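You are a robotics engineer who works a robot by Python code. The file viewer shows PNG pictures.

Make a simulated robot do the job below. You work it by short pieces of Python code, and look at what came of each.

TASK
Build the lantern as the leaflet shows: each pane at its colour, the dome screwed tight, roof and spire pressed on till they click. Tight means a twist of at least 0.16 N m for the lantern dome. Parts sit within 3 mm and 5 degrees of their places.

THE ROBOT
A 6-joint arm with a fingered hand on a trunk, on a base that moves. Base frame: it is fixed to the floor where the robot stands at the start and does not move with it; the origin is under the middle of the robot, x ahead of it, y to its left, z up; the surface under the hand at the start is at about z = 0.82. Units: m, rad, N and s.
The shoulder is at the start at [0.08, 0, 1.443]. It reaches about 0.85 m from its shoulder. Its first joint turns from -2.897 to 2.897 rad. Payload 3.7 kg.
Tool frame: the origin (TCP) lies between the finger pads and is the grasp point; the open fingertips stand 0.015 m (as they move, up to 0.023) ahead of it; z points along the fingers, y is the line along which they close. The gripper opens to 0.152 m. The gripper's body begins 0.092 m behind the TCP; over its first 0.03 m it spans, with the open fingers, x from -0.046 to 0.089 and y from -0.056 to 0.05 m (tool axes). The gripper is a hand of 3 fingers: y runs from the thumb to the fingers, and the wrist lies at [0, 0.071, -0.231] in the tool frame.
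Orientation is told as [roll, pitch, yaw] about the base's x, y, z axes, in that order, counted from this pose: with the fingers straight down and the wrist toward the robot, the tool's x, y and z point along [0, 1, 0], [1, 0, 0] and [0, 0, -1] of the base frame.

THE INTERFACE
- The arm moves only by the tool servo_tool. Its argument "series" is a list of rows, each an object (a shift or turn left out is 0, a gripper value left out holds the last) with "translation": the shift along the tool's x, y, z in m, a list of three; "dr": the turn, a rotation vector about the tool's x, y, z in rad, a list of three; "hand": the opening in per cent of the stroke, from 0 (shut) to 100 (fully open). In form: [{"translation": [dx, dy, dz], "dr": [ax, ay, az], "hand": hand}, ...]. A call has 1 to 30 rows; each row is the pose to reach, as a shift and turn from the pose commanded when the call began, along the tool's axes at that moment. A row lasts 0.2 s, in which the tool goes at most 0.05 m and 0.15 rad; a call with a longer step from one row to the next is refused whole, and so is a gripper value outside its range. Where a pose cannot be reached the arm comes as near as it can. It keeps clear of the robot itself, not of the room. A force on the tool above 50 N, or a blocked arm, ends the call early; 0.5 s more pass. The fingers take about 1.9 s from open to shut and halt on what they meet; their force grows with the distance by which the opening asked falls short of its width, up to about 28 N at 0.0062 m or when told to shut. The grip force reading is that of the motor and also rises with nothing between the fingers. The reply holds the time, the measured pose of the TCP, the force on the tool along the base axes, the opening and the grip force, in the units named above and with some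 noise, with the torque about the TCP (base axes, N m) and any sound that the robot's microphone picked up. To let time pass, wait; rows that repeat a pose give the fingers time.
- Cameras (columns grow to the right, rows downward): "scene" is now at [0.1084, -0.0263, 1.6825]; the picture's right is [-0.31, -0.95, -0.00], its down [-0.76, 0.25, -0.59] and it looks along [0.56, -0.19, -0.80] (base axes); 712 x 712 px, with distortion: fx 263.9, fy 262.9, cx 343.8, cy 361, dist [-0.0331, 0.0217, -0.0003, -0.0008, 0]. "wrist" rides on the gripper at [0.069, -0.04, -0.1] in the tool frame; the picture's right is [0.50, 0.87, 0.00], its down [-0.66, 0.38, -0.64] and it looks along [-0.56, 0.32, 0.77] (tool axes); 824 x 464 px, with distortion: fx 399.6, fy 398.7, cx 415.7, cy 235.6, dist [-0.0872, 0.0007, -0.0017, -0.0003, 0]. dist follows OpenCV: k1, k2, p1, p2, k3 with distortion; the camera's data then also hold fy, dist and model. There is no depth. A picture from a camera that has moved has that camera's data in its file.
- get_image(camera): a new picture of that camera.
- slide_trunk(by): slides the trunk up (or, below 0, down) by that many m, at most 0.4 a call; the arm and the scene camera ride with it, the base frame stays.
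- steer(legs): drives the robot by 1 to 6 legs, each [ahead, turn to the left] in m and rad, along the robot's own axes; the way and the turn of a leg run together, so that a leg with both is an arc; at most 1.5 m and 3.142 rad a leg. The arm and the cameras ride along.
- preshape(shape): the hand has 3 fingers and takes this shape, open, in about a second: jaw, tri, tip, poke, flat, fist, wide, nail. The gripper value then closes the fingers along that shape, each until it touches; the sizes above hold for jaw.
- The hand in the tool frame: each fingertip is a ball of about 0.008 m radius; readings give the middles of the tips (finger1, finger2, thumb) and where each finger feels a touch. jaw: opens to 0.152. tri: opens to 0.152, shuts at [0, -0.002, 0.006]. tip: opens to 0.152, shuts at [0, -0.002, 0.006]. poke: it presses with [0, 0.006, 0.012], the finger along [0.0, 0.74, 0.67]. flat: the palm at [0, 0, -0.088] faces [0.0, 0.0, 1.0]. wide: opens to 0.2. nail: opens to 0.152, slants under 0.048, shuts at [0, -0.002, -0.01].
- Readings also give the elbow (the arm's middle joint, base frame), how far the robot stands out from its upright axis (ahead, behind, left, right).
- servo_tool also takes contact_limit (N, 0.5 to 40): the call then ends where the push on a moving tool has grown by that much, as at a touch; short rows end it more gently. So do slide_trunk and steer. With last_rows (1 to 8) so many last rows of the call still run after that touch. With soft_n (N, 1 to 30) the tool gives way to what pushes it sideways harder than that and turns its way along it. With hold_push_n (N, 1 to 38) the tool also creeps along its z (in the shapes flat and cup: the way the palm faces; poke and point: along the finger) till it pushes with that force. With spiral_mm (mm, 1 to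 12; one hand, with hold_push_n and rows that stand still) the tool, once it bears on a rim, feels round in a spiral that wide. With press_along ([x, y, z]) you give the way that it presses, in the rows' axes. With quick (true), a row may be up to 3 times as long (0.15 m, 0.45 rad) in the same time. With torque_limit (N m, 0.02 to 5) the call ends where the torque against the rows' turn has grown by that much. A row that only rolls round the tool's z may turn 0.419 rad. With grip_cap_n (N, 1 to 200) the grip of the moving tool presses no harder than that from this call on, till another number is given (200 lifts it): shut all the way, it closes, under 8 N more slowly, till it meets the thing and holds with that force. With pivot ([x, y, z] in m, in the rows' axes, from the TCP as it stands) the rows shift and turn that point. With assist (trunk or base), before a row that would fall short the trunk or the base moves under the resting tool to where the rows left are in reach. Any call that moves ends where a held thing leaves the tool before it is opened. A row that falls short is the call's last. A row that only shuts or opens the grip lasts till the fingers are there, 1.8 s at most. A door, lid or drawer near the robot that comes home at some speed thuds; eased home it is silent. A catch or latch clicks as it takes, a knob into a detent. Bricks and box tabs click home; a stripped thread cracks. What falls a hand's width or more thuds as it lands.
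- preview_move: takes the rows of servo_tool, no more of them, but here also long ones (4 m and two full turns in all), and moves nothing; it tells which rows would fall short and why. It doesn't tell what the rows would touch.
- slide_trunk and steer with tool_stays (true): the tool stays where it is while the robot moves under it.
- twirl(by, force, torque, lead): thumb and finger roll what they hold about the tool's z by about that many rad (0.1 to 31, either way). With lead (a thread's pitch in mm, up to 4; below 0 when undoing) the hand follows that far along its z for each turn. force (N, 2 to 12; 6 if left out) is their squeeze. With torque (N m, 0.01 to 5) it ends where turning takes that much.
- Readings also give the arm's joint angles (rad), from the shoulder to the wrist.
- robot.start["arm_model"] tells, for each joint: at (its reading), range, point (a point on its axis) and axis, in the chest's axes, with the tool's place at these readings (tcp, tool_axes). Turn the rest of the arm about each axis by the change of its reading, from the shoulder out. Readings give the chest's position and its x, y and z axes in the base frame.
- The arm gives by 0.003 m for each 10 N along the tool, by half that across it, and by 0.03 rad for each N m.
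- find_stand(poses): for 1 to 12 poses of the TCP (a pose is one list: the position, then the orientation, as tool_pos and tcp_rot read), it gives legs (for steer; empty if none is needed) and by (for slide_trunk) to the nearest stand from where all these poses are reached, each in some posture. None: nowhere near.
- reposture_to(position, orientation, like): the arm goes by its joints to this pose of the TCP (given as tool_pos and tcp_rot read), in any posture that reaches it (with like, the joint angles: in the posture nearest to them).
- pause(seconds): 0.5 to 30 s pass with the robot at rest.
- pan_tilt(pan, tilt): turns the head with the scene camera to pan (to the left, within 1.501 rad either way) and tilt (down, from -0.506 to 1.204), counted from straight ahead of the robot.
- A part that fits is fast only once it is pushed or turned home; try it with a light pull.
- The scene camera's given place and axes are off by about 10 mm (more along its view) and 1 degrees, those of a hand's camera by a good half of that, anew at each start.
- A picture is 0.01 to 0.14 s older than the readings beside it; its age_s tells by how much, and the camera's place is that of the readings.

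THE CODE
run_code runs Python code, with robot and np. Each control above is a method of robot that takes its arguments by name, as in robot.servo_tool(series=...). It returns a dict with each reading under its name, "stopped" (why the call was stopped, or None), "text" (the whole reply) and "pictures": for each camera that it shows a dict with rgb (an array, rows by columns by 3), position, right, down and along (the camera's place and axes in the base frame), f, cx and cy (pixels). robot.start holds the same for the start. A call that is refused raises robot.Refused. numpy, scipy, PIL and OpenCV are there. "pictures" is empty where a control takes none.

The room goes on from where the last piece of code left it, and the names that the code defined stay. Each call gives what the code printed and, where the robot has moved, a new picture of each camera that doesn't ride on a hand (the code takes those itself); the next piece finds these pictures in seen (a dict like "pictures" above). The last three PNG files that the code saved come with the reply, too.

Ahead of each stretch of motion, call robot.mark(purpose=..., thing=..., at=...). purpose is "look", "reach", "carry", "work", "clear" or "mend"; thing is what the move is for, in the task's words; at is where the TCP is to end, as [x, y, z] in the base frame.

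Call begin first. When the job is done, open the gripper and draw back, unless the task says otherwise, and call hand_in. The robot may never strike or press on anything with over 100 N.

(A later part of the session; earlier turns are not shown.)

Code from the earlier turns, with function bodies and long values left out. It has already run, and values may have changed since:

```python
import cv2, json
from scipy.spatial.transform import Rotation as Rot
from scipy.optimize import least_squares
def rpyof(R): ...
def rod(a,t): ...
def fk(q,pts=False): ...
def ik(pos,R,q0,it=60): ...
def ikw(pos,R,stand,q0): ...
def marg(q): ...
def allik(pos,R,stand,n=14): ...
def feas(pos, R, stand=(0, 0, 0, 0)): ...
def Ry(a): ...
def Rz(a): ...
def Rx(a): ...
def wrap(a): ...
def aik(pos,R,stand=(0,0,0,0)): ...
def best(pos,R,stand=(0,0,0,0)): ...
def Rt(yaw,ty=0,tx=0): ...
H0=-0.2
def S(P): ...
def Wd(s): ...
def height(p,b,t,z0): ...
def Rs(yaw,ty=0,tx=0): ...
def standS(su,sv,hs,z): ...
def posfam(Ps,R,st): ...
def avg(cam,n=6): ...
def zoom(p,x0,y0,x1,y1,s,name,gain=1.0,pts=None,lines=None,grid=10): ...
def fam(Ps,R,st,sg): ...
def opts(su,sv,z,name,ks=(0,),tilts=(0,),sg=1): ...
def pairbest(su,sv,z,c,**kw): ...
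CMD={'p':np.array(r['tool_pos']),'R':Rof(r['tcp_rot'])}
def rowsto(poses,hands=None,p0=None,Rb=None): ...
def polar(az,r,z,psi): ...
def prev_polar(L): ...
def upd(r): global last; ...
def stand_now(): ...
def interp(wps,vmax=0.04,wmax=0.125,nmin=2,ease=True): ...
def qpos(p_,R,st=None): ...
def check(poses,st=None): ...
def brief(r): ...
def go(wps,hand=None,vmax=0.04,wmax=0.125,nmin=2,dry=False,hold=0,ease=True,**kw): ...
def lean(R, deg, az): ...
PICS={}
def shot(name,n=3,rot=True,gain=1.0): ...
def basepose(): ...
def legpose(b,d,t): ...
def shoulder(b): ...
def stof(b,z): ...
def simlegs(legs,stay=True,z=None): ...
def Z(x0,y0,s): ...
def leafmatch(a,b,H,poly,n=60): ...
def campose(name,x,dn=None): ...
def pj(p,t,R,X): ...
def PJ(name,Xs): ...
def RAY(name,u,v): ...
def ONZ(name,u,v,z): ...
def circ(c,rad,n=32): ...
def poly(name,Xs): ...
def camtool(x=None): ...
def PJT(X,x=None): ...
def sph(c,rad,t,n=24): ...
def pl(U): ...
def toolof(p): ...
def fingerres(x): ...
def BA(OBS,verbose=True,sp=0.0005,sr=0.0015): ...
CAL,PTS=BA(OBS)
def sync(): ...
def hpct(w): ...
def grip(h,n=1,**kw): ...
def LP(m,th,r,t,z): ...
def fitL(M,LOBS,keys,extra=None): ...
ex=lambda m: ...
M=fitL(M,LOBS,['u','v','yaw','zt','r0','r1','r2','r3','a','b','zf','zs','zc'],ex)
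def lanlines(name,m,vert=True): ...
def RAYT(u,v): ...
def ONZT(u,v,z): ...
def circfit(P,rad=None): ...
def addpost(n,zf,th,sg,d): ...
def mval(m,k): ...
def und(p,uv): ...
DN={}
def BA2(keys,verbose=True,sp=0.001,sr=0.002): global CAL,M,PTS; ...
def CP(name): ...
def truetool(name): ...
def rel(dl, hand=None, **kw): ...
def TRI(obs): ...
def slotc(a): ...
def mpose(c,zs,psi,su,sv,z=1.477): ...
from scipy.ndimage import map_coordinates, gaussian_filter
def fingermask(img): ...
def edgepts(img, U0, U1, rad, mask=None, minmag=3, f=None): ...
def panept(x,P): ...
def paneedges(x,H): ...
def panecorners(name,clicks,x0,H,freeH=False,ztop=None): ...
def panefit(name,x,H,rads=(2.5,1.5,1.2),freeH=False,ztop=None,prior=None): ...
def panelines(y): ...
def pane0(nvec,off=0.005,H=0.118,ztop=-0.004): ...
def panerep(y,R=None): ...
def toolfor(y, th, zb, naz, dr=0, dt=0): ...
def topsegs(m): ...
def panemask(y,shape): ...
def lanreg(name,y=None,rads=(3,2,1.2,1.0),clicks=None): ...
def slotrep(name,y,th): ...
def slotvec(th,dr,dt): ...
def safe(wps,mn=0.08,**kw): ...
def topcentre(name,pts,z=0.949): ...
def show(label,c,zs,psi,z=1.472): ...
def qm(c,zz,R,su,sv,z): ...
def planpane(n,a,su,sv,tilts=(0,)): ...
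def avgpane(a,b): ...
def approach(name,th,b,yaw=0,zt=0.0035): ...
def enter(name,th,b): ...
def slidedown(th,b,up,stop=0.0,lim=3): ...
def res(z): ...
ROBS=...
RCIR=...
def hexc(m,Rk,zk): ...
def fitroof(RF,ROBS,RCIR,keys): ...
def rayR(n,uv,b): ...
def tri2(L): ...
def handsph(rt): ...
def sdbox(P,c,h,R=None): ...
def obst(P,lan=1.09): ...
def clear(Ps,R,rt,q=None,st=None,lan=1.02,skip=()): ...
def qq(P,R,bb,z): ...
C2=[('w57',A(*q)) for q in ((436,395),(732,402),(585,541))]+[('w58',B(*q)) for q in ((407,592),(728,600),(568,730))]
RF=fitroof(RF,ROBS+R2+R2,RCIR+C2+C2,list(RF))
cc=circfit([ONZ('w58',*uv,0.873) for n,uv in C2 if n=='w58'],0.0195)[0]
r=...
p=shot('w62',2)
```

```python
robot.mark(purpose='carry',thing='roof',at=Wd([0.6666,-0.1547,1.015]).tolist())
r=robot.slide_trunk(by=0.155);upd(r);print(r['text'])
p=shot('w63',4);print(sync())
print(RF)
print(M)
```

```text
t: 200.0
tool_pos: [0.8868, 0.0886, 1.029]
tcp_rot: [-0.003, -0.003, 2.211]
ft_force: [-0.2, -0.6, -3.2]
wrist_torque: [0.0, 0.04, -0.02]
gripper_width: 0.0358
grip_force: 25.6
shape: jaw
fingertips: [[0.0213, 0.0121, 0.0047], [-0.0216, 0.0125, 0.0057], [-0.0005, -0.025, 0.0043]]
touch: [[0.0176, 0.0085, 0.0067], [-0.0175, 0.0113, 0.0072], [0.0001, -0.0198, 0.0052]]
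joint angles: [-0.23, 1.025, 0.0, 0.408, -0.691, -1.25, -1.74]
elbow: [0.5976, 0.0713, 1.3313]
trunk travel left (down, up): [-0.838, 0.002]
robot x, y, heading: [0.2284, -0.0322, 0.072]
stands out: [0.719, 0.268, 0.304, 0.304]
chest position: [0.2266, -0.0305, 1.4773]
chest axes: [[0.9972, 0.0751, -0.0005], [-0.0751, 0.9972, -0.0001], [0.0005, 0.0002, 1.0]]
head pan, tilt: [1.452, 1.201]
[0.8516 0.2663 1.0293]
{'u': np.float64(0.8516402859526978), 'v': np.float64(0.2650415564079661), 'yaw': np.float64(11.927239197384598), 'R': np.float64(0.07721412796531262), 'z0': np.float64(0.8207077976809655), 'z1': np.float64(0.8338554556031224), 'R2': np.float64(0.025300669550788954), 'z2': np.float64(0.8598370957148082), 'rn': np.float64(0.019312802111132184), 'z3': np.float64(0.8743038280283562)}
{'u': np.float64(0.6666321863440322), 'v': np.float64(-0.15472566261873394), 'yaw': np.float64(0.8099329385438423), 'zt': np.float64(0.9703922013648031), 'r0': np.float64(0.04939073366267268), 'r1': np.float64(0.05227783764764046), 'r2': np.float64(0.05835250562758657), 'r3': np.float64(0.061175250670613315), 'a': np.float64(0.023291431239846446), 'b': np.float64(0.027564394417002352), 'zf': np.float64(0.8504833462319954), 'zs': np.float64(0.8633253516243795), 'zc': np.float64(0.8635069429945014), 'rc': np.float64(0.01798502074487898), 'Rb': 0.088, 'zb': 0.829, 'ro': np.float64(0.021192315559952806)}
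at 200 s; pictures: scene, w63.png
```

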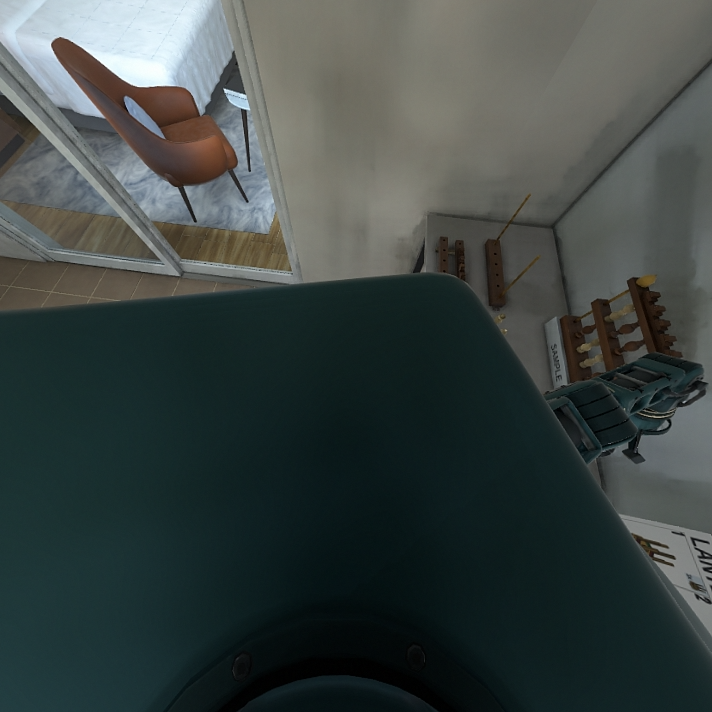

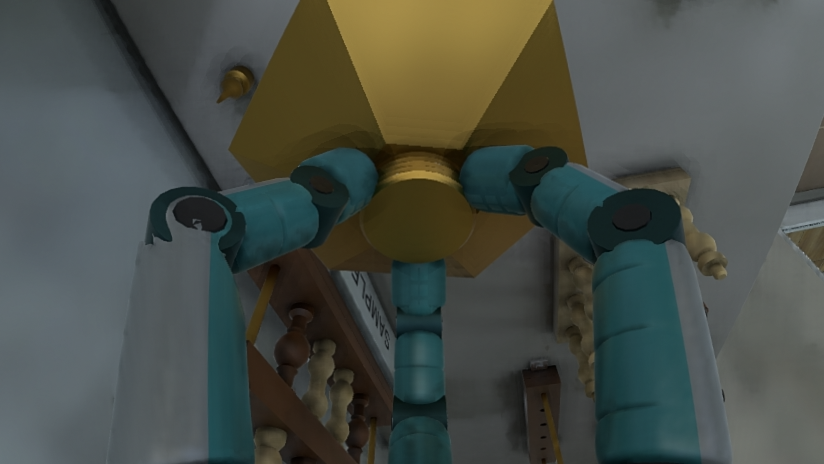

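```python
print([ (n,uv,a,b) for n,uv,a,b in ROBS]); print(RCIR)
# roof frame: origin at neck top centre, z up, x along a face normal
def roofpts(m):
    a=np.radians(30+60*np.arange(6));c=np.c_[np.cos(a),np.sin(a)]
    return dict(B=np.c_[m['R']*c,np.full(6,m['z0']-m['z3'])],E=np.c_[m['R']*c,np.full(6,m['z1']-m['z3'])],T=np.c_[m['R2']*c,np.full(6,m['z2']-m['z3'])],N=np.array(circ([0,0,0],m['rn'])))
RP=roofpts(RF)
R0h=Rs(138).T@Rot.from_euler('z',np.radians(RF['yaw'])+H0).as_matrix()
def roofpose(y): return y[:3],Rot.from_rotvec(y[3:6]).as_matrix()@R0h
def rooflines(y,m=RF):
    t,R=roofpose(y);P={k:PJT(v@R.T+t) for k,v in roofpts(m).items()};L=[]
    for i in range(6):
        j=(i+1)%6;L+=[(P['E'][i],P['E'][j]),(P['E'][i],P['T'][i]),(P['T'][i],P['T'][j]),(P['B'][i],P['B'][j])]
    L+=list(zip(P['N'][:-1],P['N'][1:]));return L,P
y0=np.array([0,0,0.0005,0,0,0.])
L,P=rooflines(y0);print(P['E'],P['T'])
zoom(PICS['w63'],210,0,610,300,3,'z.png',gain=1.6,lines=L,grid=20)
zoom(PICS['w63'],210,0,610,300,3,'z2.png',gain=1.6,grid=20)
```

```text
[('w51', (176.8, 82.2), 'R', 'z1'), ('w51', (178.6, 171.6), 'R', 'z1'), ('w51', (102.6, 188.6), 'R', 'z1'), ('w51', (18.4, 130.0), 'R', 'z1'), ('w51', (185.0, 75.0), 'R', 'z0'), ('w51', (186.0, 163.6), 'R', 'z0'), ('w51', (61.6, 88.2), 'R2', 'z2'), ('w51', (96.2, 113.4), 'R2', 'z2'), ('w51', (99.8, 145.2), 'R2', 'z2'), ('w51', (34.8, 98.0), 'R2', 'z2'), ('w12', (253.71428571428572, 330.7142857142857), 'R', 'z1'), ('w12', (319.57142857142856, 323.0), 'R', 'z1'), ('w12', (372.2857142857143, 354.0), 'R', 'z1'), ('w12', (357.42857142857144, 386.2857142857143), 'R', 'z1'), ('w12', (249.71428571428572, 366.1428571428571), 'R', 'z1'), ('w12', (257.42857142857144, 320.2857142857143), 'R', 'z0'), ('w12', (322.0, 312.42857142857144), 'R', 'z0'), ('w12',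 (373.7142857142857, 345.42857142857144), 'R', 'z0'), ('w12', (287.0, 371.8571428571429), 'R2', 'z2'), ('w12', (308.42857142857144, 369.57142857142856), 'R2', 'z2'), ('w12', (325.2857142857143, 379.57142857142856), 'R2', 'z2')]
[('w51', (28.6, 120.0)), ('w51', (45.0, 105.4)), ('w51', (81.0, 141.0)), ('w51', (65.0, 155.2)), ('w51', (67.0, 117.0)), ('w51', (40.0, 143.0)), ('w12', (285.0, 389.2857142857143)), ('w12', (320.8571428571429, 392.8571428571429)), ('w12', (301.42857142857144, 384.0)), ('w12', (305.0, 400.57142857142856))]
[[330.0843 269.7253]
 [476.0737 280.2099]
 [592.1642 180.9009]
 [555.1469   0.6898]
 [319.8762 -28.2661]
 [232.1242 148.2237]] [[380.9923 241.3348]
 [443.3957 246.1462]
 [485.5918 205.1031]
 [462.7401 149.3795]
 [387.6776 142.2469]
 [349.3534 193.5114]]
at 200 s; pictures: z.png, z2.png
```

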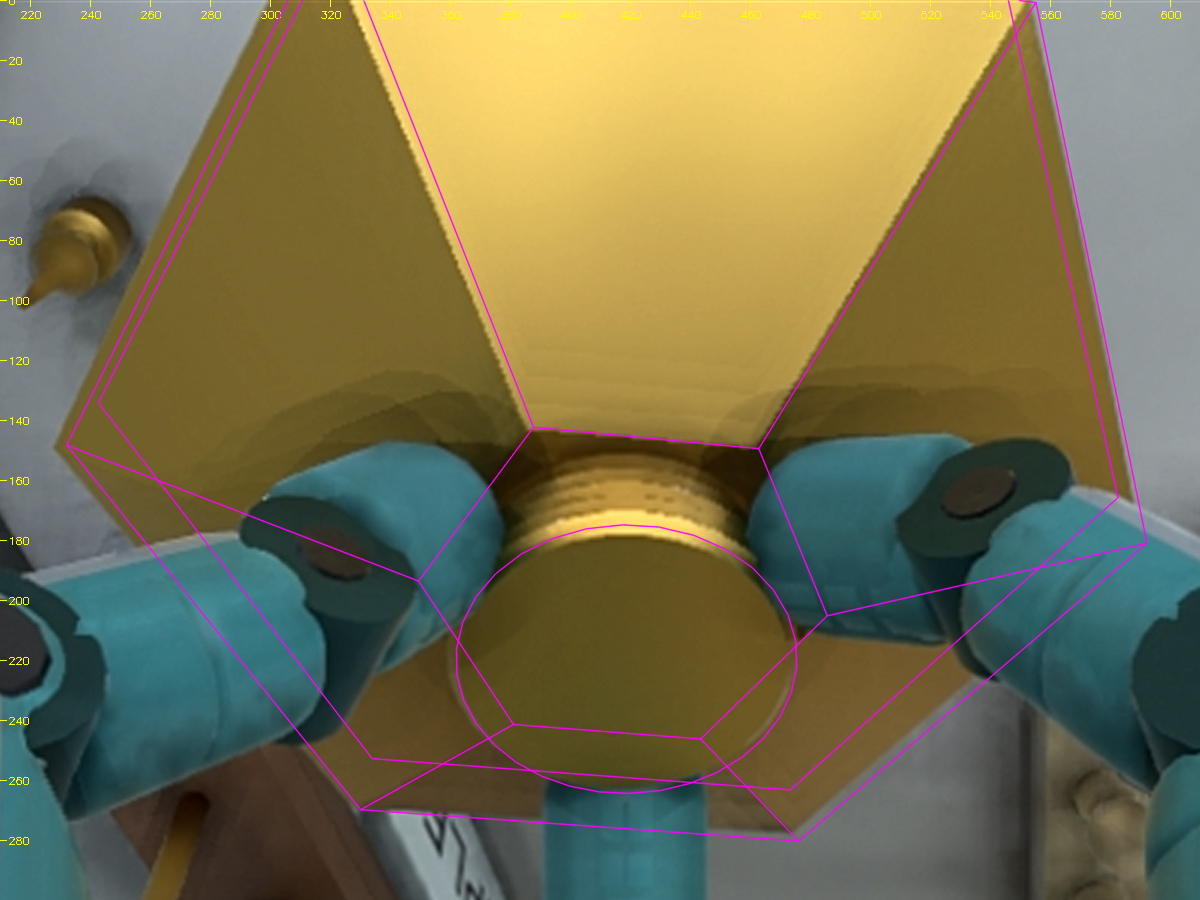

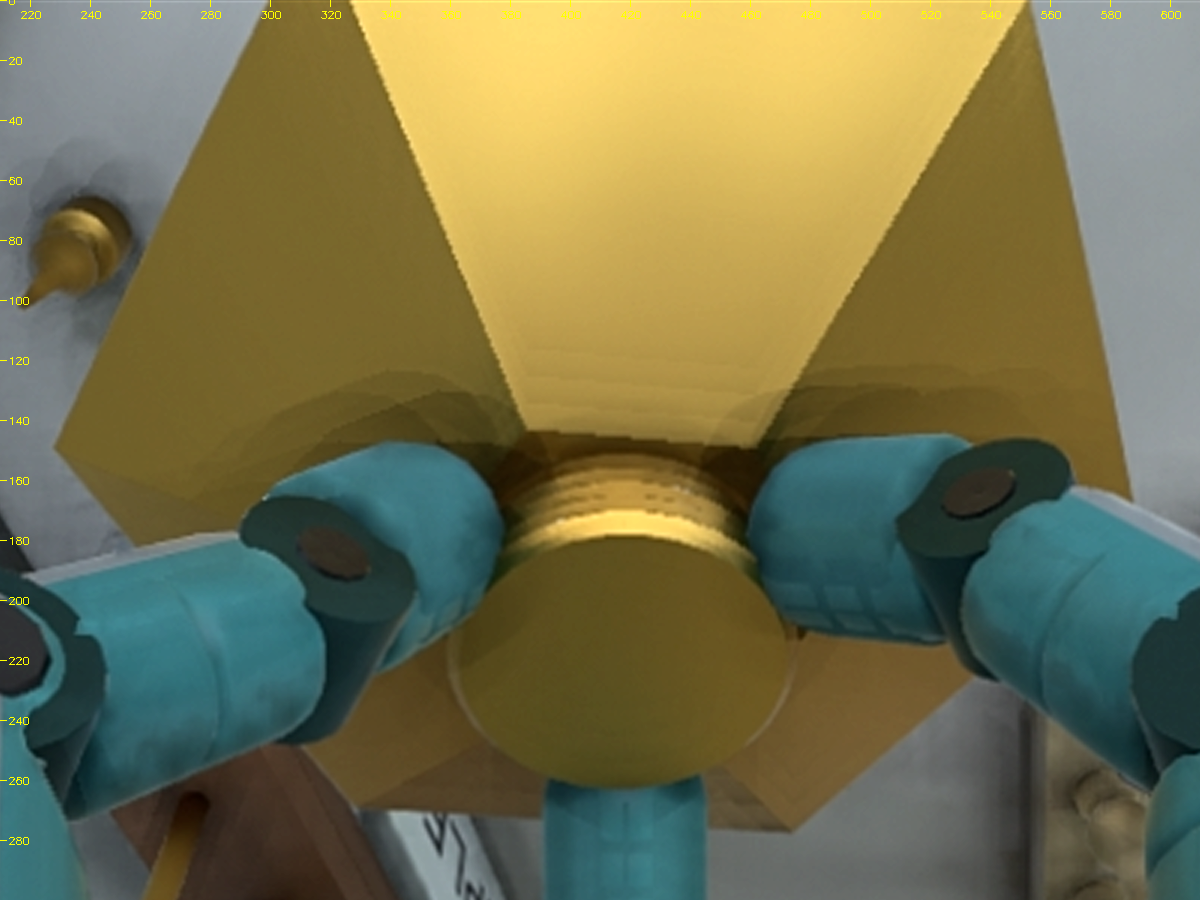

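```python
def roofedges(m):
    P=roofpts(m);Sg=[]
    for i in range(6):
        j=(i+1)%6;Sg+=[('E',i,P['E'][i],P['E'][j]),('R',i,P['E'][i],P['T'][i]),('T',i,P['T'][i],P['T'][j])]
    return Sg
def roofsamples(m):
    A=[];B=[];K_=[]
    for k,i,a,b in roofedges(m):
        n={'E':30,'R':25,'T':10}[k]
        for f in np.linspace(0.08,0.92,n): A.append(a+f*(b-a));B.append(a+(f+0.02)*(b-a));K_.append((k,i))
    for t in np.linspace(0,2*np.pi,40,endpoint=False):
        A.append(m['rt']*np.array([np.cos(t),np.sin(t),0]));B.append(m['rt']*np.array([np.cos(t+.03),np.sin(t+.03),0]));K_.append(('N',0))
    return np.array(A),np.array(B),K_
RF.setdefault('rt',0.0185)
def roofmask(img):
    f=img.astype(float);m=~fingermask(img)
    vis=np.zeros(img.shape[:2],np.uint8)
    for pl in ([(215,0),(600,0),(600,158),(570,158),(562,142),(500,142),(470,147),(462,170),(475,200),(478,216),(522,217),(537,232),(490,285),(448,285),(448,256),(388,256),(388,285),(330,280),(312,250),(337,228),(360,205),(378,180),(372,150),(345,144),(300,160),(285,172),(250,178),(215,170)],):
        cv2.fillPoly(vis,[np.array(pl,np.int32)],1)
    return ~(vis>0)
def fitroofhand(name,y,m,keys=('R','R2','z2','z1','rt'),rads=(5,3,2,1.3),cen=(0,-0.0003)):
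    img=PICS[name]['rgb'];mask=roofmask(img);f=gaussian_filter(img.astype(float),(0.5,0.5,0));m=dict(m);m0=dict(m)
    def pr(x,which=0):
        mm=dict(m);mm.update(zip(keys,x[6:]));t,R=roofpose(x[:6]);S_=roofsamples(mm);return PJT(S_[which]@R.T+t)
    x=np.r_[y,[m[k] for k in keys]];Kk=roofsamples(m)[2]
    for rad in rads:
        U=pr(x);E,N,ok=edgepts(img,U,pr(x,1),rad,mask,1.5,f)
        # hidden behind neck
        nk=U[[k[0]=='N' for k in Kk]].astype(np.float32)
        for i,k in enumerate(Kk):
            if k[0]!='N' and cv2.pointPolygonTest(nk,tuple(map(float,U[i])),True)>-5: ok[i]=False
            if k[0]=='T' and k[1]!=3: ok[i]=False
        def res(x):
            t,R=roofpose(x[:6]);c=t+R@np.array([0,0,-0.004])
            return np.r_[((pr(x)[ok]-E[ok])*N[ok]).sum(1)/0.4,(x[6:]-[m0[k] for k in keys])/0.001,(c[:2]-cen)/0.0004,x[3:5]/0.03]
        s=least_squares(res,x,loss='soft_l1',x_scale=0.001);x=s.x
    m.update(zip(keys,x[6:]));print('n',ok.sum(),'med',np.median(np.abs(s.fun[:ok.sum()]))*0.4,'y',x[:3],np.degrees(x[3:6]),{k:round(m[k],4) for k in keys})
    J=s.jac;print('sd',np.sqrt(np.diag(np.linalg.inv(J.T@J))))
    return x[:6],m,E[ok]
yr,RFh,E=fitroofhand('w63',y0,RF)
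L,P=rooflines(yr,RFh)
zoom(PICS['w63'],210,0,610,300,3,'z.png',gain=1.6,lines=L,pts=E,grid=20)
t,R=roofpose(yr);print('skirt bottom centre in tool',t+R@[0,0,RFh['z0']-RFh['z3']])
```

```text
n 229 med 0.16945602514846764 y [-0.0001 -0.0003 -0.0003] [ 1.4141  0.3587 -0.1077] {'R': np.float64(0.0772), 'R2': np.float64(0.0255), 'z2': np.float64(0.86), 'z1': np.float64(0.8337), 'rt': np.float64(0.0187)}
sd [0.0003 0.0002 0.0005 0.0009 0.0008 0.0004 0.0003 0.0001 0.0001 0.0002
 0.0001]
skirt bottom centre in tool [ 0.0003 -0.0017  0.0533]
at 200 s; pictures: z.png
```

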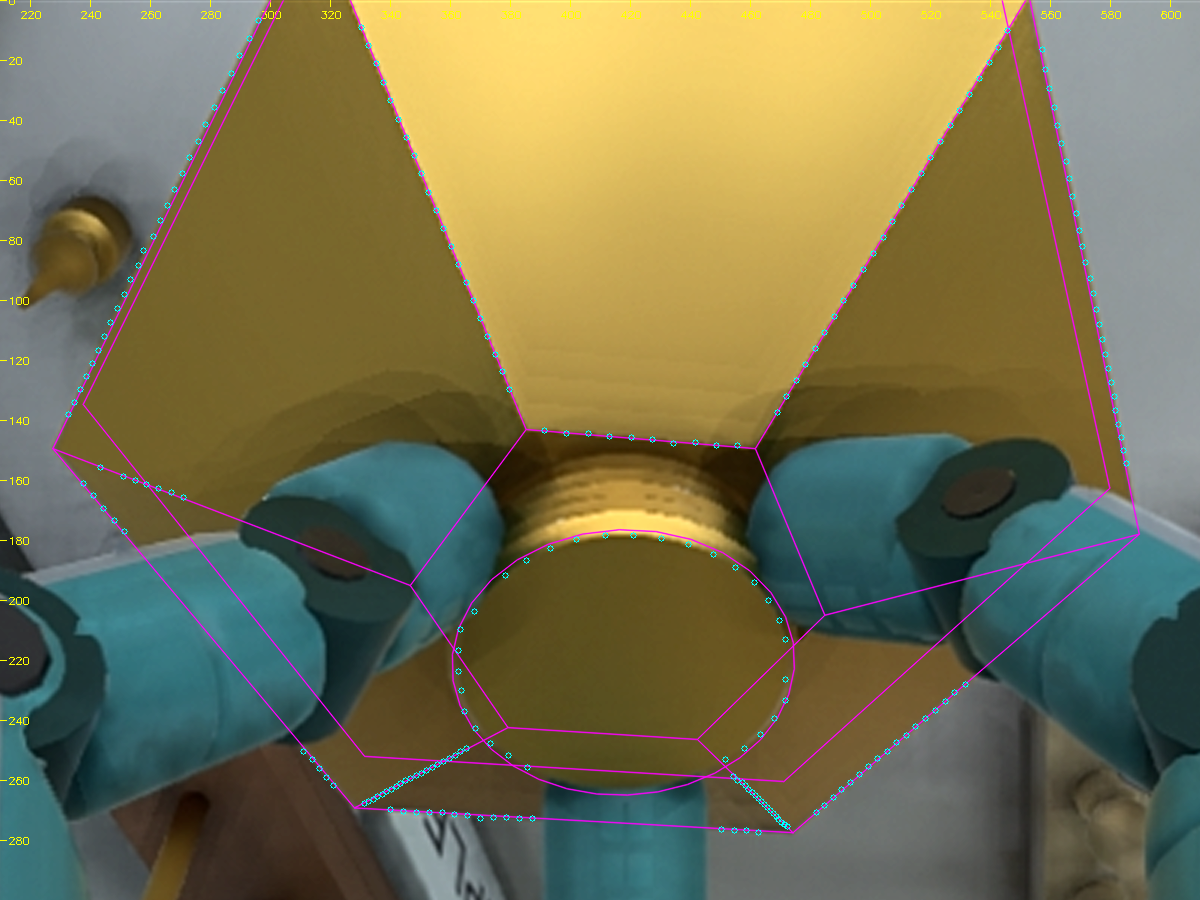

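```python
RF['rt']=0.0177
yr,RFh,E=fitroofhand('w63',yr,RF,keys=('R','R2','z2','z1','rt'))
tR_,RR_=roofpose(yr);skc=tR_+RR_@[0,0,RFh['z0']-RFh['z3']];print(skc)
# tool orientation putting the roof level with yaw of the lantern
Rtar=Rot.from_euler('z',np.radians(M['yaw'])+H0).as_matrix()@RR_.T
print(np.degrees(Rot.from_matrix(Rtar@Rs(127).T).as_rotvec()))
def roofTCP(zb,du=0,dv=0): return Wd([M['u']+du,M['v']+dv,zb])-Rtar@skc
print(S(roofTCP(M['zt'])))
occ=np.zeros((464,824),np.uint8);img=PICS['w63']['rgb']
cv2.fillPoly(occ,[np.array([(298,0),(553,0),(588,175),(690,190),(735,464),(110,464),(150,190),(228,150)],np.int32)],1)
Pp=np.array([Wd(a) for a,b in topsegs(M)])
for zb in (0.985,1.0):
  for du,dv in [(0.08,0.0),(0.08,0.04),(0.08,0.08),(0.1,0.0),(0.1,0.04),(0.1,0.08),(0.12,0.04),(0.12,0.0),(0.12,0.08),(0.14,0.04),(-0.08,0.0),(-0.08,0.04),(-0.1,0.0),(-0.1,0.04),(-0.1,-0.04)]:
    p=roofTCP(zb,du,dv);U=PJT((Pp-p)@Rtar);ins=(U[:,0]>5)&(U[:,0]<818)&(U[:,1]>5)&(U[:,1]<458)
    vis=ins.copy();vis[ins]=occ[U[ins,1].astype(int),U[ins,0].astype(int)]==0
    q=qpos(p,Rtar);print(zb,du,dv,vis.sum(),len(vis),round(marg(q),2) if q is not None else None)
```

```text
n 228 med 0.1666970000135884 y [-0.0001 -0.0003 -0.0002] [ 1.4078  0.3602 -0.1069] {'R': np.float64(0.0771), 'R2': np.float64(0.0255), 'z2': np.float64(0.86), 'z1': np.float64(0.8338), 'rt': np.float64(0.0186)}
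sd [0.0003 0.0002 0.0005 0.0009 0.0008 0.0004 0.0003 0.0001 0.0001 0.0002
 0.0001]
[ 0.0003 -0.0017  0.0533]
[ 1.4259  0.2805 -0.2242]
[ 0.6664 -0.1545  1.0238]
0.985 0.08 0.0 23 84 0.39
0.985 0.08 0.04 17 84 0.46
0.985 0.08 0.08 11 84 0.45
0.985 0.1 0.0 28 84 0.41
0.985 0.1 0.04 15 84 0.48
0.985 0.1 0.08 6 84 0.48
0.985 0.12 0.04 16 84 0.51
0.985 0.12 0.0 30 84 0.44
0.985 0.12 0.08 2 84 0.51
0.985 0.14 0.04 28 84 0.53
0.985 -0.08 0.0 22 84 0.18
0.985 -0.08 0.04 26 84 0.28
0.985 -0.1 0.0 28 84 0.15
0.985 -0.1 0.04 44 84 0.25
0.985 -0.1 -0.04 2 84 0.06
1.0 0.08 0.0 23 84 0.37
1.0 0.08 0.04 11 84 0.44
1.0 0.08 0.08 7 84 0.4
1.0 0.1 0.0 28 84 0.4
1.0 0.1 0.04 14 84 0.46
1.0 0.1 0.08 5 84 0.43
1.0 0.12 0.04 14 84 0.49
1.0 0.12 0.0 28 84 0.43
1.0 0.12 0.08 0 84 0.47
1.0 0.14 0.04 28 84 0.51
1.0 -0.08 0.0 24 84 0.16
1.0 -0.08 0.04 18 84 0.26
1.0 -0.1 0.0 26 84 0.13
1.0 -0.1 0.04 34 84 0.23
1.0 -0.1 -0.04 3 84 0.05
at 200 s; pictures: none, as the robot has not moved
```

```python
sync()
p1=roofTCP(0.992,0.10,0.0)
wps=[(Wd([0.80,0.08,1.043]),Rot.from_matrix(np.array([CMD['R'],Rtar])).mean().as_matrix()),(p1,Rtar)]
print([ (round(c[0],3),c[1]) for c in [clear(S(p),R,0.026,qpos(p,R),stof(basepose(),1.477)) for p,R in interp(wps)]])
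r=safe(wps,hold=1)
p=shot('w64',4)
```

```text
[(np.float64(0.113), 'screen'), (np.float64(0.135), 'leaf'), (np.float64(0.12), 'leaf'), (np.float64(0.114), 'leaf'), (np.float64(0.103), 'lantern'), (np.float64(0.103), 'lantern'), (np.float64(0.081), 'lantern'), (np.float64(0.048), 'lantern'), (np.float64(0.025), 'lantern'), (np.float64(0.009), 'lantern'), (np.float64(0.01), 'lantern'), (np.float64(0.01), 'lantern')]
min margin 0.41
t 203.1 stop None | S [ 0.7647 -0.1573  1.046 ] rpy [ -0.34  -1.32 126.74] F [-0.2, 0.4, -2.9] T [0.0, -0.02, 0.0] w 0.0357 g 26.5 q [0.602, 0.494, 0.0, 1.536, -0.36, -1.452, -2.601] chest [0.2264, -0.0306, 1.4772]
    touch: [[0.0172, 0.0088, 0.0055], [-0.0174, 0.0099, 0.0076], [0.0001, -0.0206, 0.0061]]
    joints allow a turn about the tool's z of: [1.222, -0.349]
at 203 s; pictures: scene, w64.png
```

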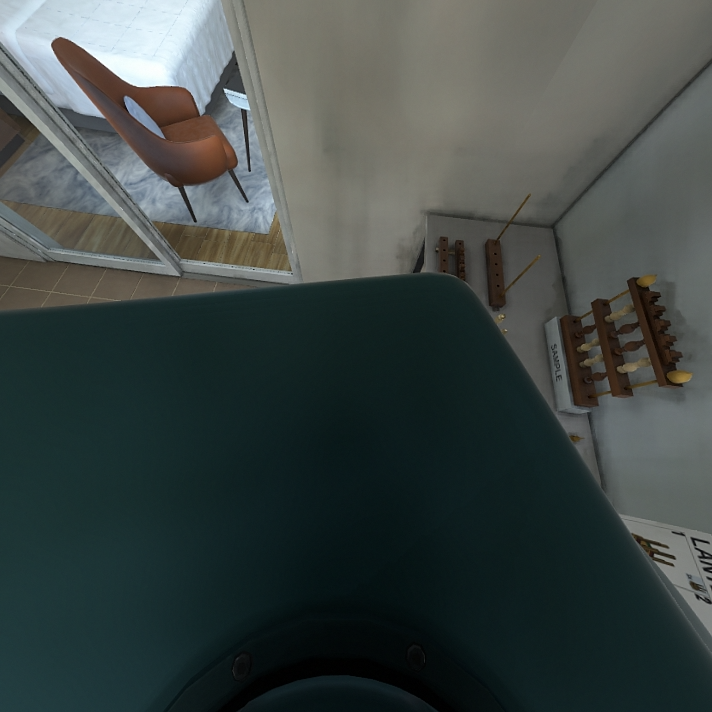

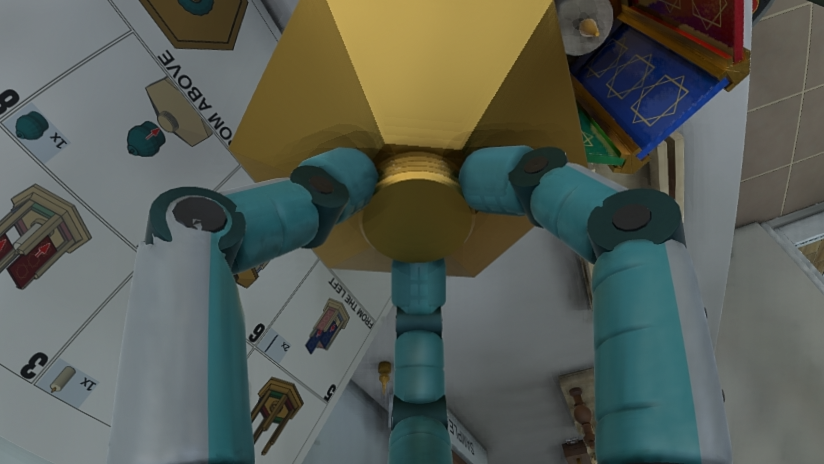

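```python
DN.pop('w64',None)
zoom(PICS['w64'],550,0,770,190,5,'z.png',gain=1.8,lines=lanlines('w64',M,False),grid=10)
zoom(PICS['w64'],550,0,770,190,5,'z2.png',gain=1.8,grid=10)
print({k:(v[:3]*1000).round(1) for k,v in DN.items()})
```

```text
{'s1': array([-0.1, -0. ,  0. ]), 'w0': array([0.4, 0.3, 0.3]), 'w1': array([-0.6, -0.9, -0.4]), 'w3': array([-0.1,  0. ,  1. ]), 'w4': array([-0.2,  0.5, -0.6]), 'w5': array([-0.1,  0.4, -0.5]), 'w7': array([0.1, 0.4, 0.5]), 'w8': array([ 0.6, -1.1, -0.2]), 'w17': array([ 0.2, -0.4, -3.3]), 'w18': array([ 0.3,  1. , -1.2]), 'w19': array([-1. , -0.6, -0.8]), 'w20': array([-0.2,  0.8, -0.2]), 'w23': array([ 1. , -0.5, -3.7]), 'w24': array([ 0.4,  0.5, -1.8]), 'w25': array([ 1.3,  0.3, -2.2]), 'w28': array([ 1.3, -1.2, -0.7]), 'w29': array([ 0.3, -0.2, -2.3]), 'w30': array([ 0.9,  0.7, -2. ]), 'w31': array([ 0.1, -0.8,  0.9]), 'w32': array([ 1.2,  0.1, -1.4]), 'w38': array([ 0.7, -0.1, -2.7]), 'w39': array([-0.9,  0.1, -2.1]), 'w40': array([-0.1,  0.1, -1.7]), 'w41': array([ 0.1, -0.5,  0.7]), 'w45': array([-0.8, -0.2, -1.4]), 'w46': array([ 0. ,  1. , -1.9]), 'w47': array([-0.8,  0.9, -0.9]), 'w48': array([-0.4,  1.1, -1. ]), 'w52': array([ 0.3, -0.8, -2.8]), 'w53': array([-0.1,  0. , -2.4]), 'w54': array([ 0.4, -0.5, -1.8]), 'w55': array([ 0.4, -0.9,  0.6])}
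at 203 s; pictures: z.png, z2.png
```

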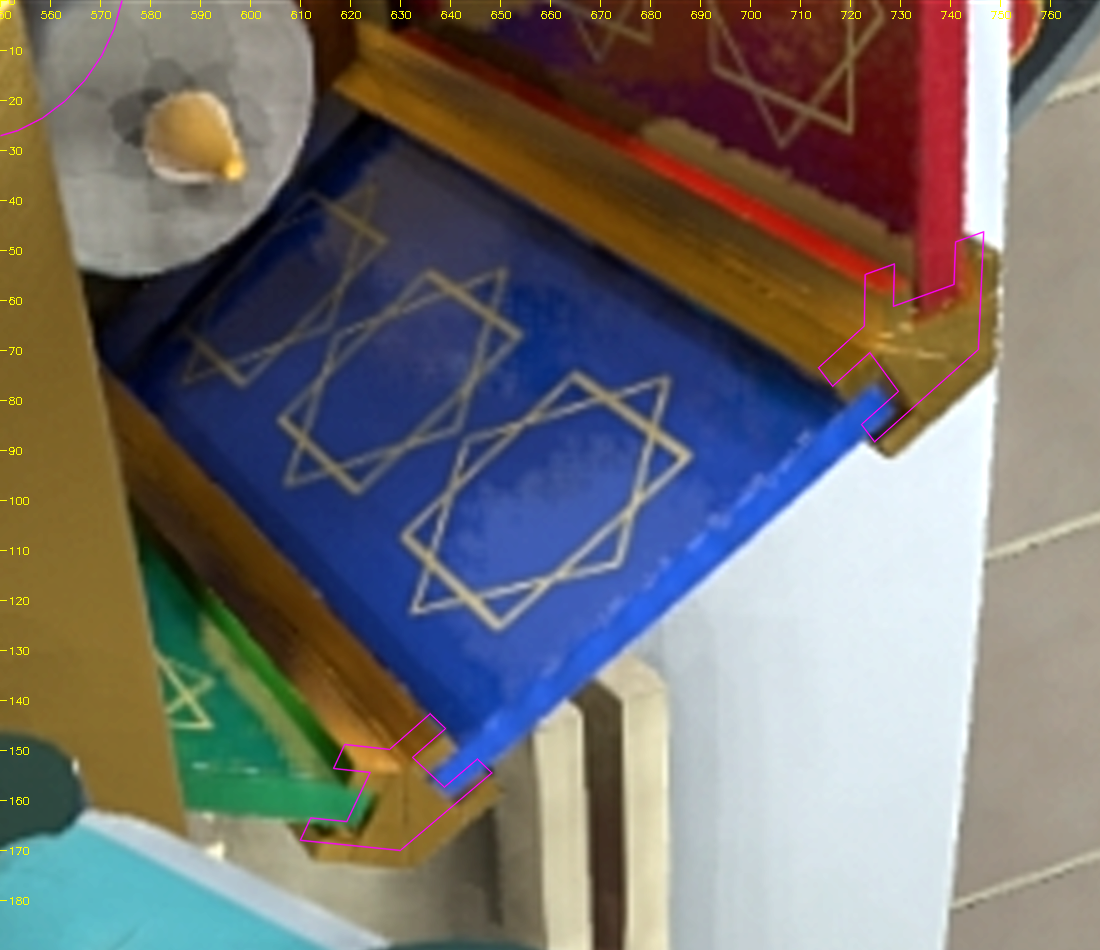

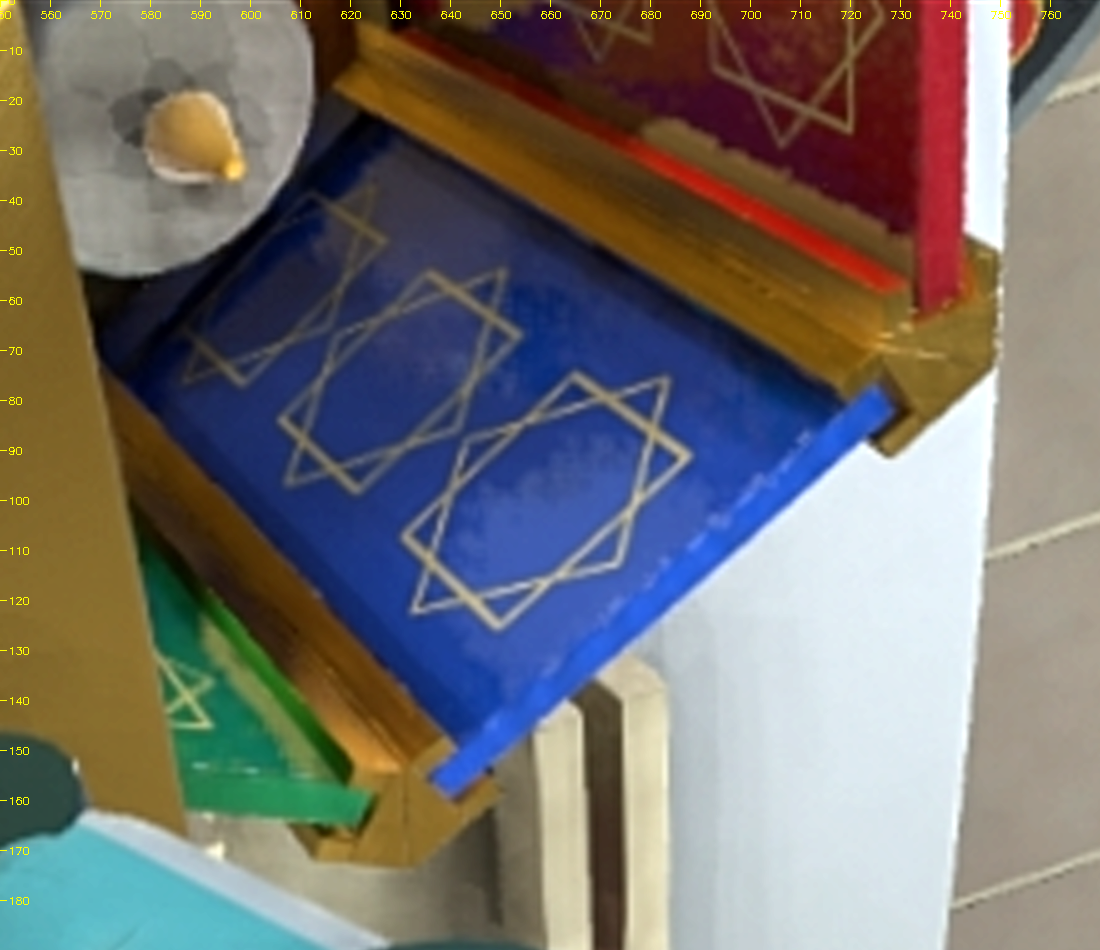

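```python
def lanreg2(name,cl,vismask,rads=(1.5,1.0)):
    p=PICS[name];DN.pop(name,None)
    V=np.array([LP(M,th,M['r3'],sg*t,M['zt']) for th in range(0,360,60) for sg in (1,-1) for t in (M['a'],M['r3']*0.57735)])
    U=PJ(name,V);X=np.array([Wd(V[np.argmin(((U-c)**2).sum(1))]) for c in cl]);cl=np.array(cl)
    pr=lambda d:np.r_[d[:3]/0.002,d[3:]/0.002]
    s=least_squares(lambda d:np.r_[((pj(p,*campose(name,CAL,d),X)-cl)/0.5).ravel(),pr(d)],np.zeros(6),x_scale=0.001);dn=s.x;print((s.fun[:-6]*.5).round(1),dn)
    P=[];Q=[]
    for a,b in topsegs(M):
        n=max(2,int(np.linalg.norm(b-a)/0.0008))
        if n<6: continue
        for f in np.linspace(0.12,0.88,n): P.append(Wd(a+f*(b-a)));Q.append(Wd(a+(f+0.05)*(b-a)))
    P=np.array(P);Q=np.array(Q);img=p['rgb']
    for rad in rads:
        cp=campose(name,CAL,dn);E,N,ok=edgepts(img,pj(p,*cp,P),pj(p,*cp,Q),rad,vismask,4)
        s=least_squares(lambda d:np.r_[((pj(p,*campose(name,CAL,d),P[ok])-E[ok])*N[ok]).sum(1)/0.7,((pj(p,*campose(name,CAL,d),X)-cl)/0.5).ravel(),pr(d)],dn,loss='soft_l1',x_scale=0.001);dn=s.x
    print(ok.sum(),dn,np.sqrt(np.diag(np.linalg.inv(s.jac.T@s.jac))));DN[name]=dn
z=lambda x,y:(550+x/5,y/5)
lanreg2('w64',[z(997,363),z(891,458),z(997,252),z(413,867),z(497,791),z(313,860)],occ>0)
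zoom(PICS['w64'],550,0,770,190,5,'z.png',gain=1.8,lines=lanlines('w64',M,False),grid=10)
tp,tRr=truetool('w64');print('true',S(tp),'cmd',S(CMD['p']),'read',S(toolof(PICS['w64'])[0]),np.degrees(Rot.from_matrix(tRr@Rtar.T).as_rotvec()))
yr2,RFh2,E=fitroofhand('w64',yr,RFh,keys=('R','R2','z2','z1','rt'),rads=(2,1.3))
t2,R2_=roofpose(yr2);print('skirt centre',S(tp+tRr@(t2+R2_@[0,0,RFh['z0']-RFh['z3']])),np.degrees(Rot.from_matrix(tRr@R2_@Rz(-H0)).as_rotvec()))
```

```text
[-0.6  0.7 -0.4  0.2  0.6 -0.7 -0.4  0.2  1.3 -0.1 -0.5 -0.4] [-0.0001 -0.0011 -0.0023 -0.0002 -0.0001 -0.0004]
108 [ 0.     -0.0017 -0.0024 -0.0002  0.0014 -0.0027] [0.0003 0.0004 0.0005 0.002  0.0023 0.0024]
true [ 0.7638 -0.1562  1.0443] cmd [ 0.7664 -0.1545  1.0454] read [ 0.7634 -0.1546  1.0467] [-0.0175 -0.0201 -0.2033]
n 213 med 0.13301935130517123 y [-0.0003 -0.0006  0.0001] [ 1.3157  0.8545 -0.1353] {'R': np.float64(0.0771), 'R2': np.float64(0.0254), 'z2': np.float64(0.8602), 'z1': np.float64(0.8342), 'rt': np.float64(0.0186)}
sd [0.0004 0.0002 0.0006 0.0008 0.0009 0.0004 0.0004 0.0002 0.0001 0.0003
 0.0001]
skirt centre [ 0.764  -0.1567  0.9906] [-0.1417  0.4668  0.6413]
at 203 s; pictures: z.png
```

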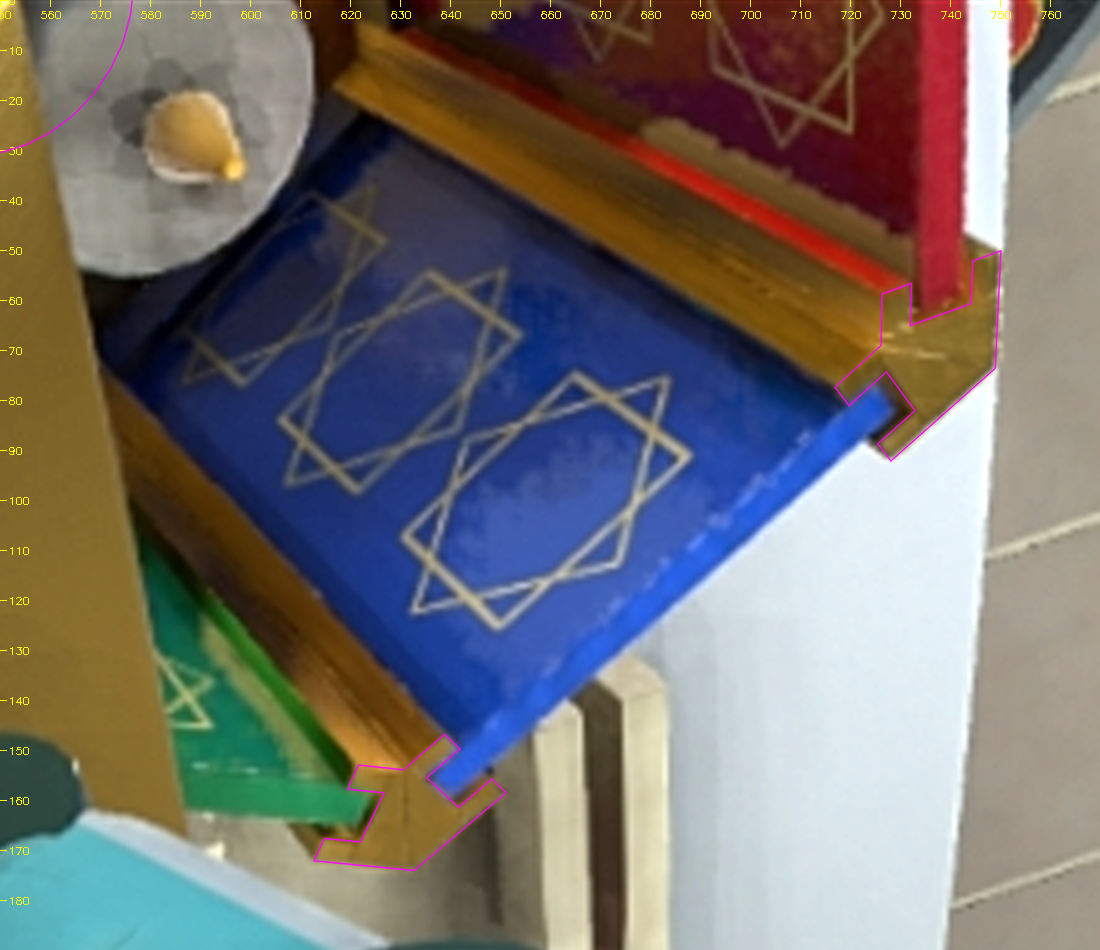

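```python
def meanpose(n=10):
    L=[toolof(robot.get_image(camera='wrist')['pictures']['wrist']) for _ in range(n)]
    P=np.array([S(l[0]) for l in L]);return P.mean(0),P.std(0),Rot.from_matrix(np.array([l[1] for l in L])).mean().as_matrix()
mA,sA,RA=meanpose(12);print(mA,sA)
r=rel([(-0.015,0.0003,0),(-0.05,0.001,-0.001,0.05),(-0.083,0.0017,-0.004,0.1),(-0.0955,0.002,-0.008,0.15),(-0.0974,0.002,-0.012,0.17)])
mB,sB,RB=meanpose(12);print(mB,sB,mB-mA,np.degrees(Rot.from_matrix(RB@RA.T).as_rotvec()))
p=shot('w65',4)
```

```text
[ 0.7634 -0.1546  1.0467] [0. 0. 0.]
t 204.6 stop None | S [ 0.6668 -0.1539  1.034 ] rpy [ -0.34  -1.32 126.85] F [-0.6, 0.3, -2.3] T [0.04, 0.02, -0.03] w 0.0357 g 26.0 q [0.682, 0.229, 0.0, 1.918, -0.312, -1.538, -2.705] chest [0.2255, -0.0322, 1.4779]
    touch: [[0.0172, 0.0086, 0.0059], [-0.0168, 0.0098, 0.0065], [0.0002, -0.0205, 0.0058]]
    joints allow a turn about the tool's z of: [1.047, -0.175]
[ 0.6656 -0.1536  1.0347] [0. 0. 0.] [-0.0978  0.001  -0.0121] [ 0.0096 -0.0328 -0.0017]
at 205 s; pictures: scene, w65.png
```

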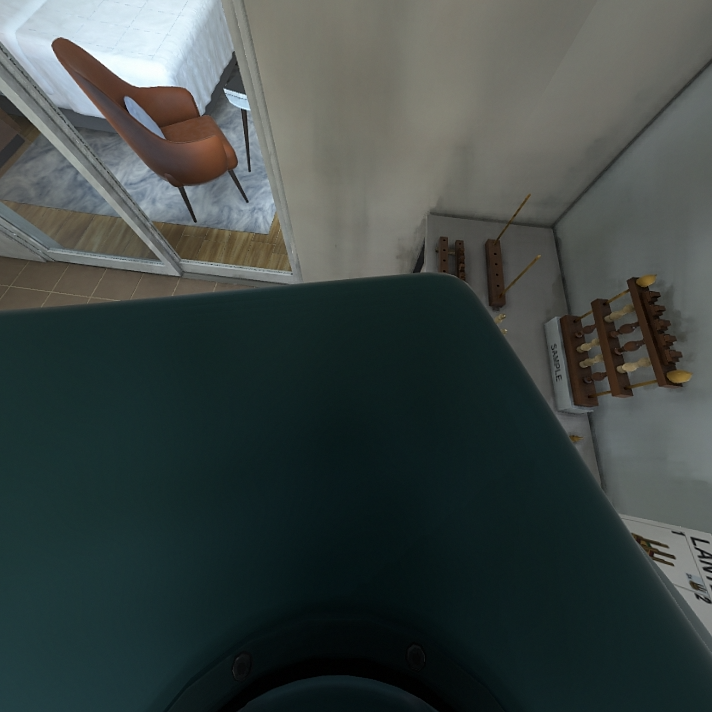

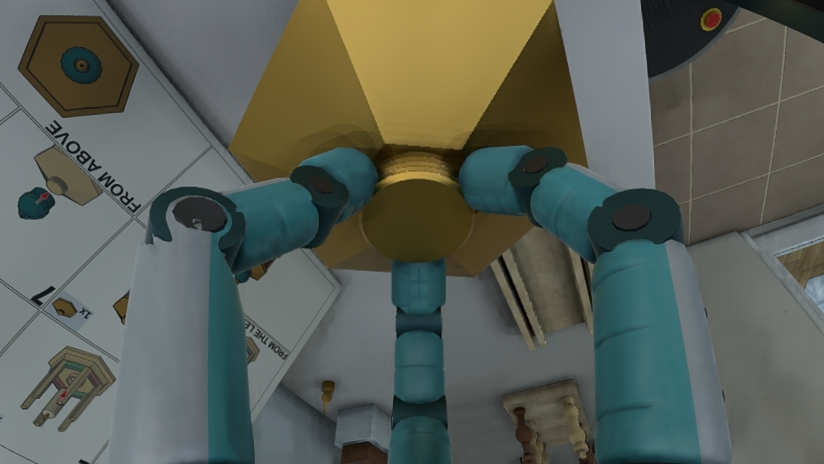

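```python
r=rel([(0,0.0003,-0.004*k) for k in range(1,7)],contact_limit=3)
print(r['text'])
p=shot('w66',3);print(sync())
```

```text
t 206.4 stop stopped in row 6: the force on the tool changed by as much as was asked; the commanded pose now lies on the row's line, as far along as the tool got | S [ 0.6666 -0.1531  1.0144] rpy [ -0.57  -1.38 126.68] F [0.0, -0.3, -2.9] T [0.05, -0.06, -0.01] w 0.0355 g 25.6 q [0.686, 0.206, 0.0, 1.871, -0.311, -1.47, -2.684] chest [0.2254, -0.032, 1.4778]
    touch: [[0.0168, 0.0091, 0.0056], [-0.0176, 0.0108, 0.007], [0.0, -0.0194, 0.0063]]
    joints allow a turn about the tool's z of: [1.047, -0.175]
    heard: snap
    stopped in row 6: the force on the tool changed by as much as was asked; the commanded pose now lies on the row's line, as far along as the tool got
t: 206.4
tool_pos: [0.6229, -0.2825, 1.0144]
tcp_rot: [-0.01, -0.024, 2.011]
ft_force: [0.0, -0.3, -2.9]
wrist_torque: [0.05, -0.06, -0.01]
gripper_width: 0.0355
grip_force: 25.6
shape: jaw
fingertips: [[0.0213, 0.0121, 0.0047], [-0.0228, 0.0114, 0.0057], [-0.0005, -0.025, 0.0043]]
touch: [[0.0168, 0.0091, 0.0056], [-0.0176, 0.0108, 0.007], [0.0, -0.0194, 0.0063]]
joint angles: [0.686, 0.206, 0.0, 1.871, -0.311, -1.47, -2.684]
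elbow: [0.3927, -0.0841, 1.1503]
joints allow a turn about the tool's z of: [1.047, -0.175]
trunk travel left (down, up): [-0.838, 0.002]
robot x, y, heading: [0.2284, -0.0322, 0.072]
stands out: [0.429, 0.268, 0.304, 0.373]
chest position: [0.2254, -0.032, 1.4778]
chest axes: [[0.9972, 0.075, -0.0001], [-0.075, 0.9972, 0.0003], [0.0001, -0.0002, 1.0]]
head pan, tilt: [1.452, 1.201]
heard: snap
stopped in row 6: the force on the tool changed by as much as was asked; the commanded pose now lies on the row's line, as far along as the tool got
[ 0.6662 -0.1539  1.0152]
at 206 s; pictures: scene, w66.png
```

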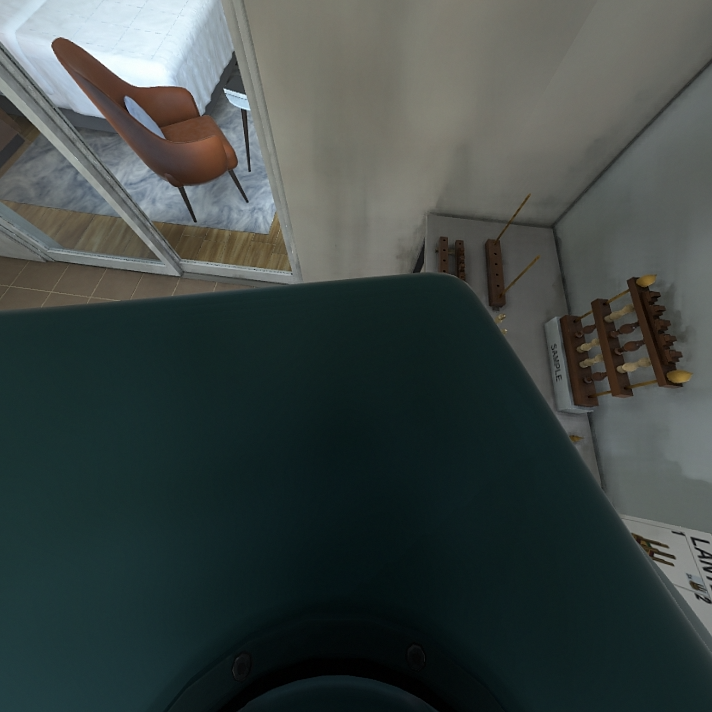

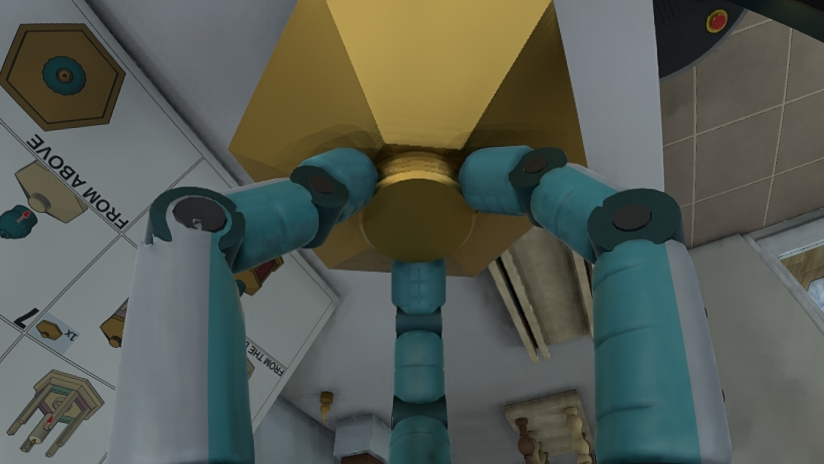

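```python
robot.mark(purpose='work',thing='roof',at=Wd([0.6662,-0.1539,1.016]).tolist())
r=rel([(0,0,0.0015)]*4);print([l for l in r['text'].split('\n') if 'force' in l or 'heard' in l])
p=shot('w67',3);print(sync())
```

```text
t 207.7 stop None | S [ 0.6667 -0.153   1.0146] rpy [ -0.4   -1.32 126.68] F [-2.0, -1.2, -6.6] T [0.03, -0.06, -0.04] w 0.0357 g 26.1 q [0.682, 0.206, 0.0, 1.871, -0.314, -1.473, -2.683] chest [0.2254, -0.0327, 1.4778]
    mean force: [-2.25, -1.74, -7.03]
    touch: [[0.0168, 0.0081, 0.0053], [-0.0171, 0.0102, 0.0063], [-0.0003, -0.0203, 0.0069]]
    joints allow a turn about the tool's z of: [1.047, -0.175]
['ft_force: [-2.0, -1.2, -6.6]', 'mean force: [-2.25, -1.74, -7.03]', 'grip_force: 26.1']
[ 0.6664 -0.1538  1.0154]
at 208 s; pictures: scene, w67.png
```

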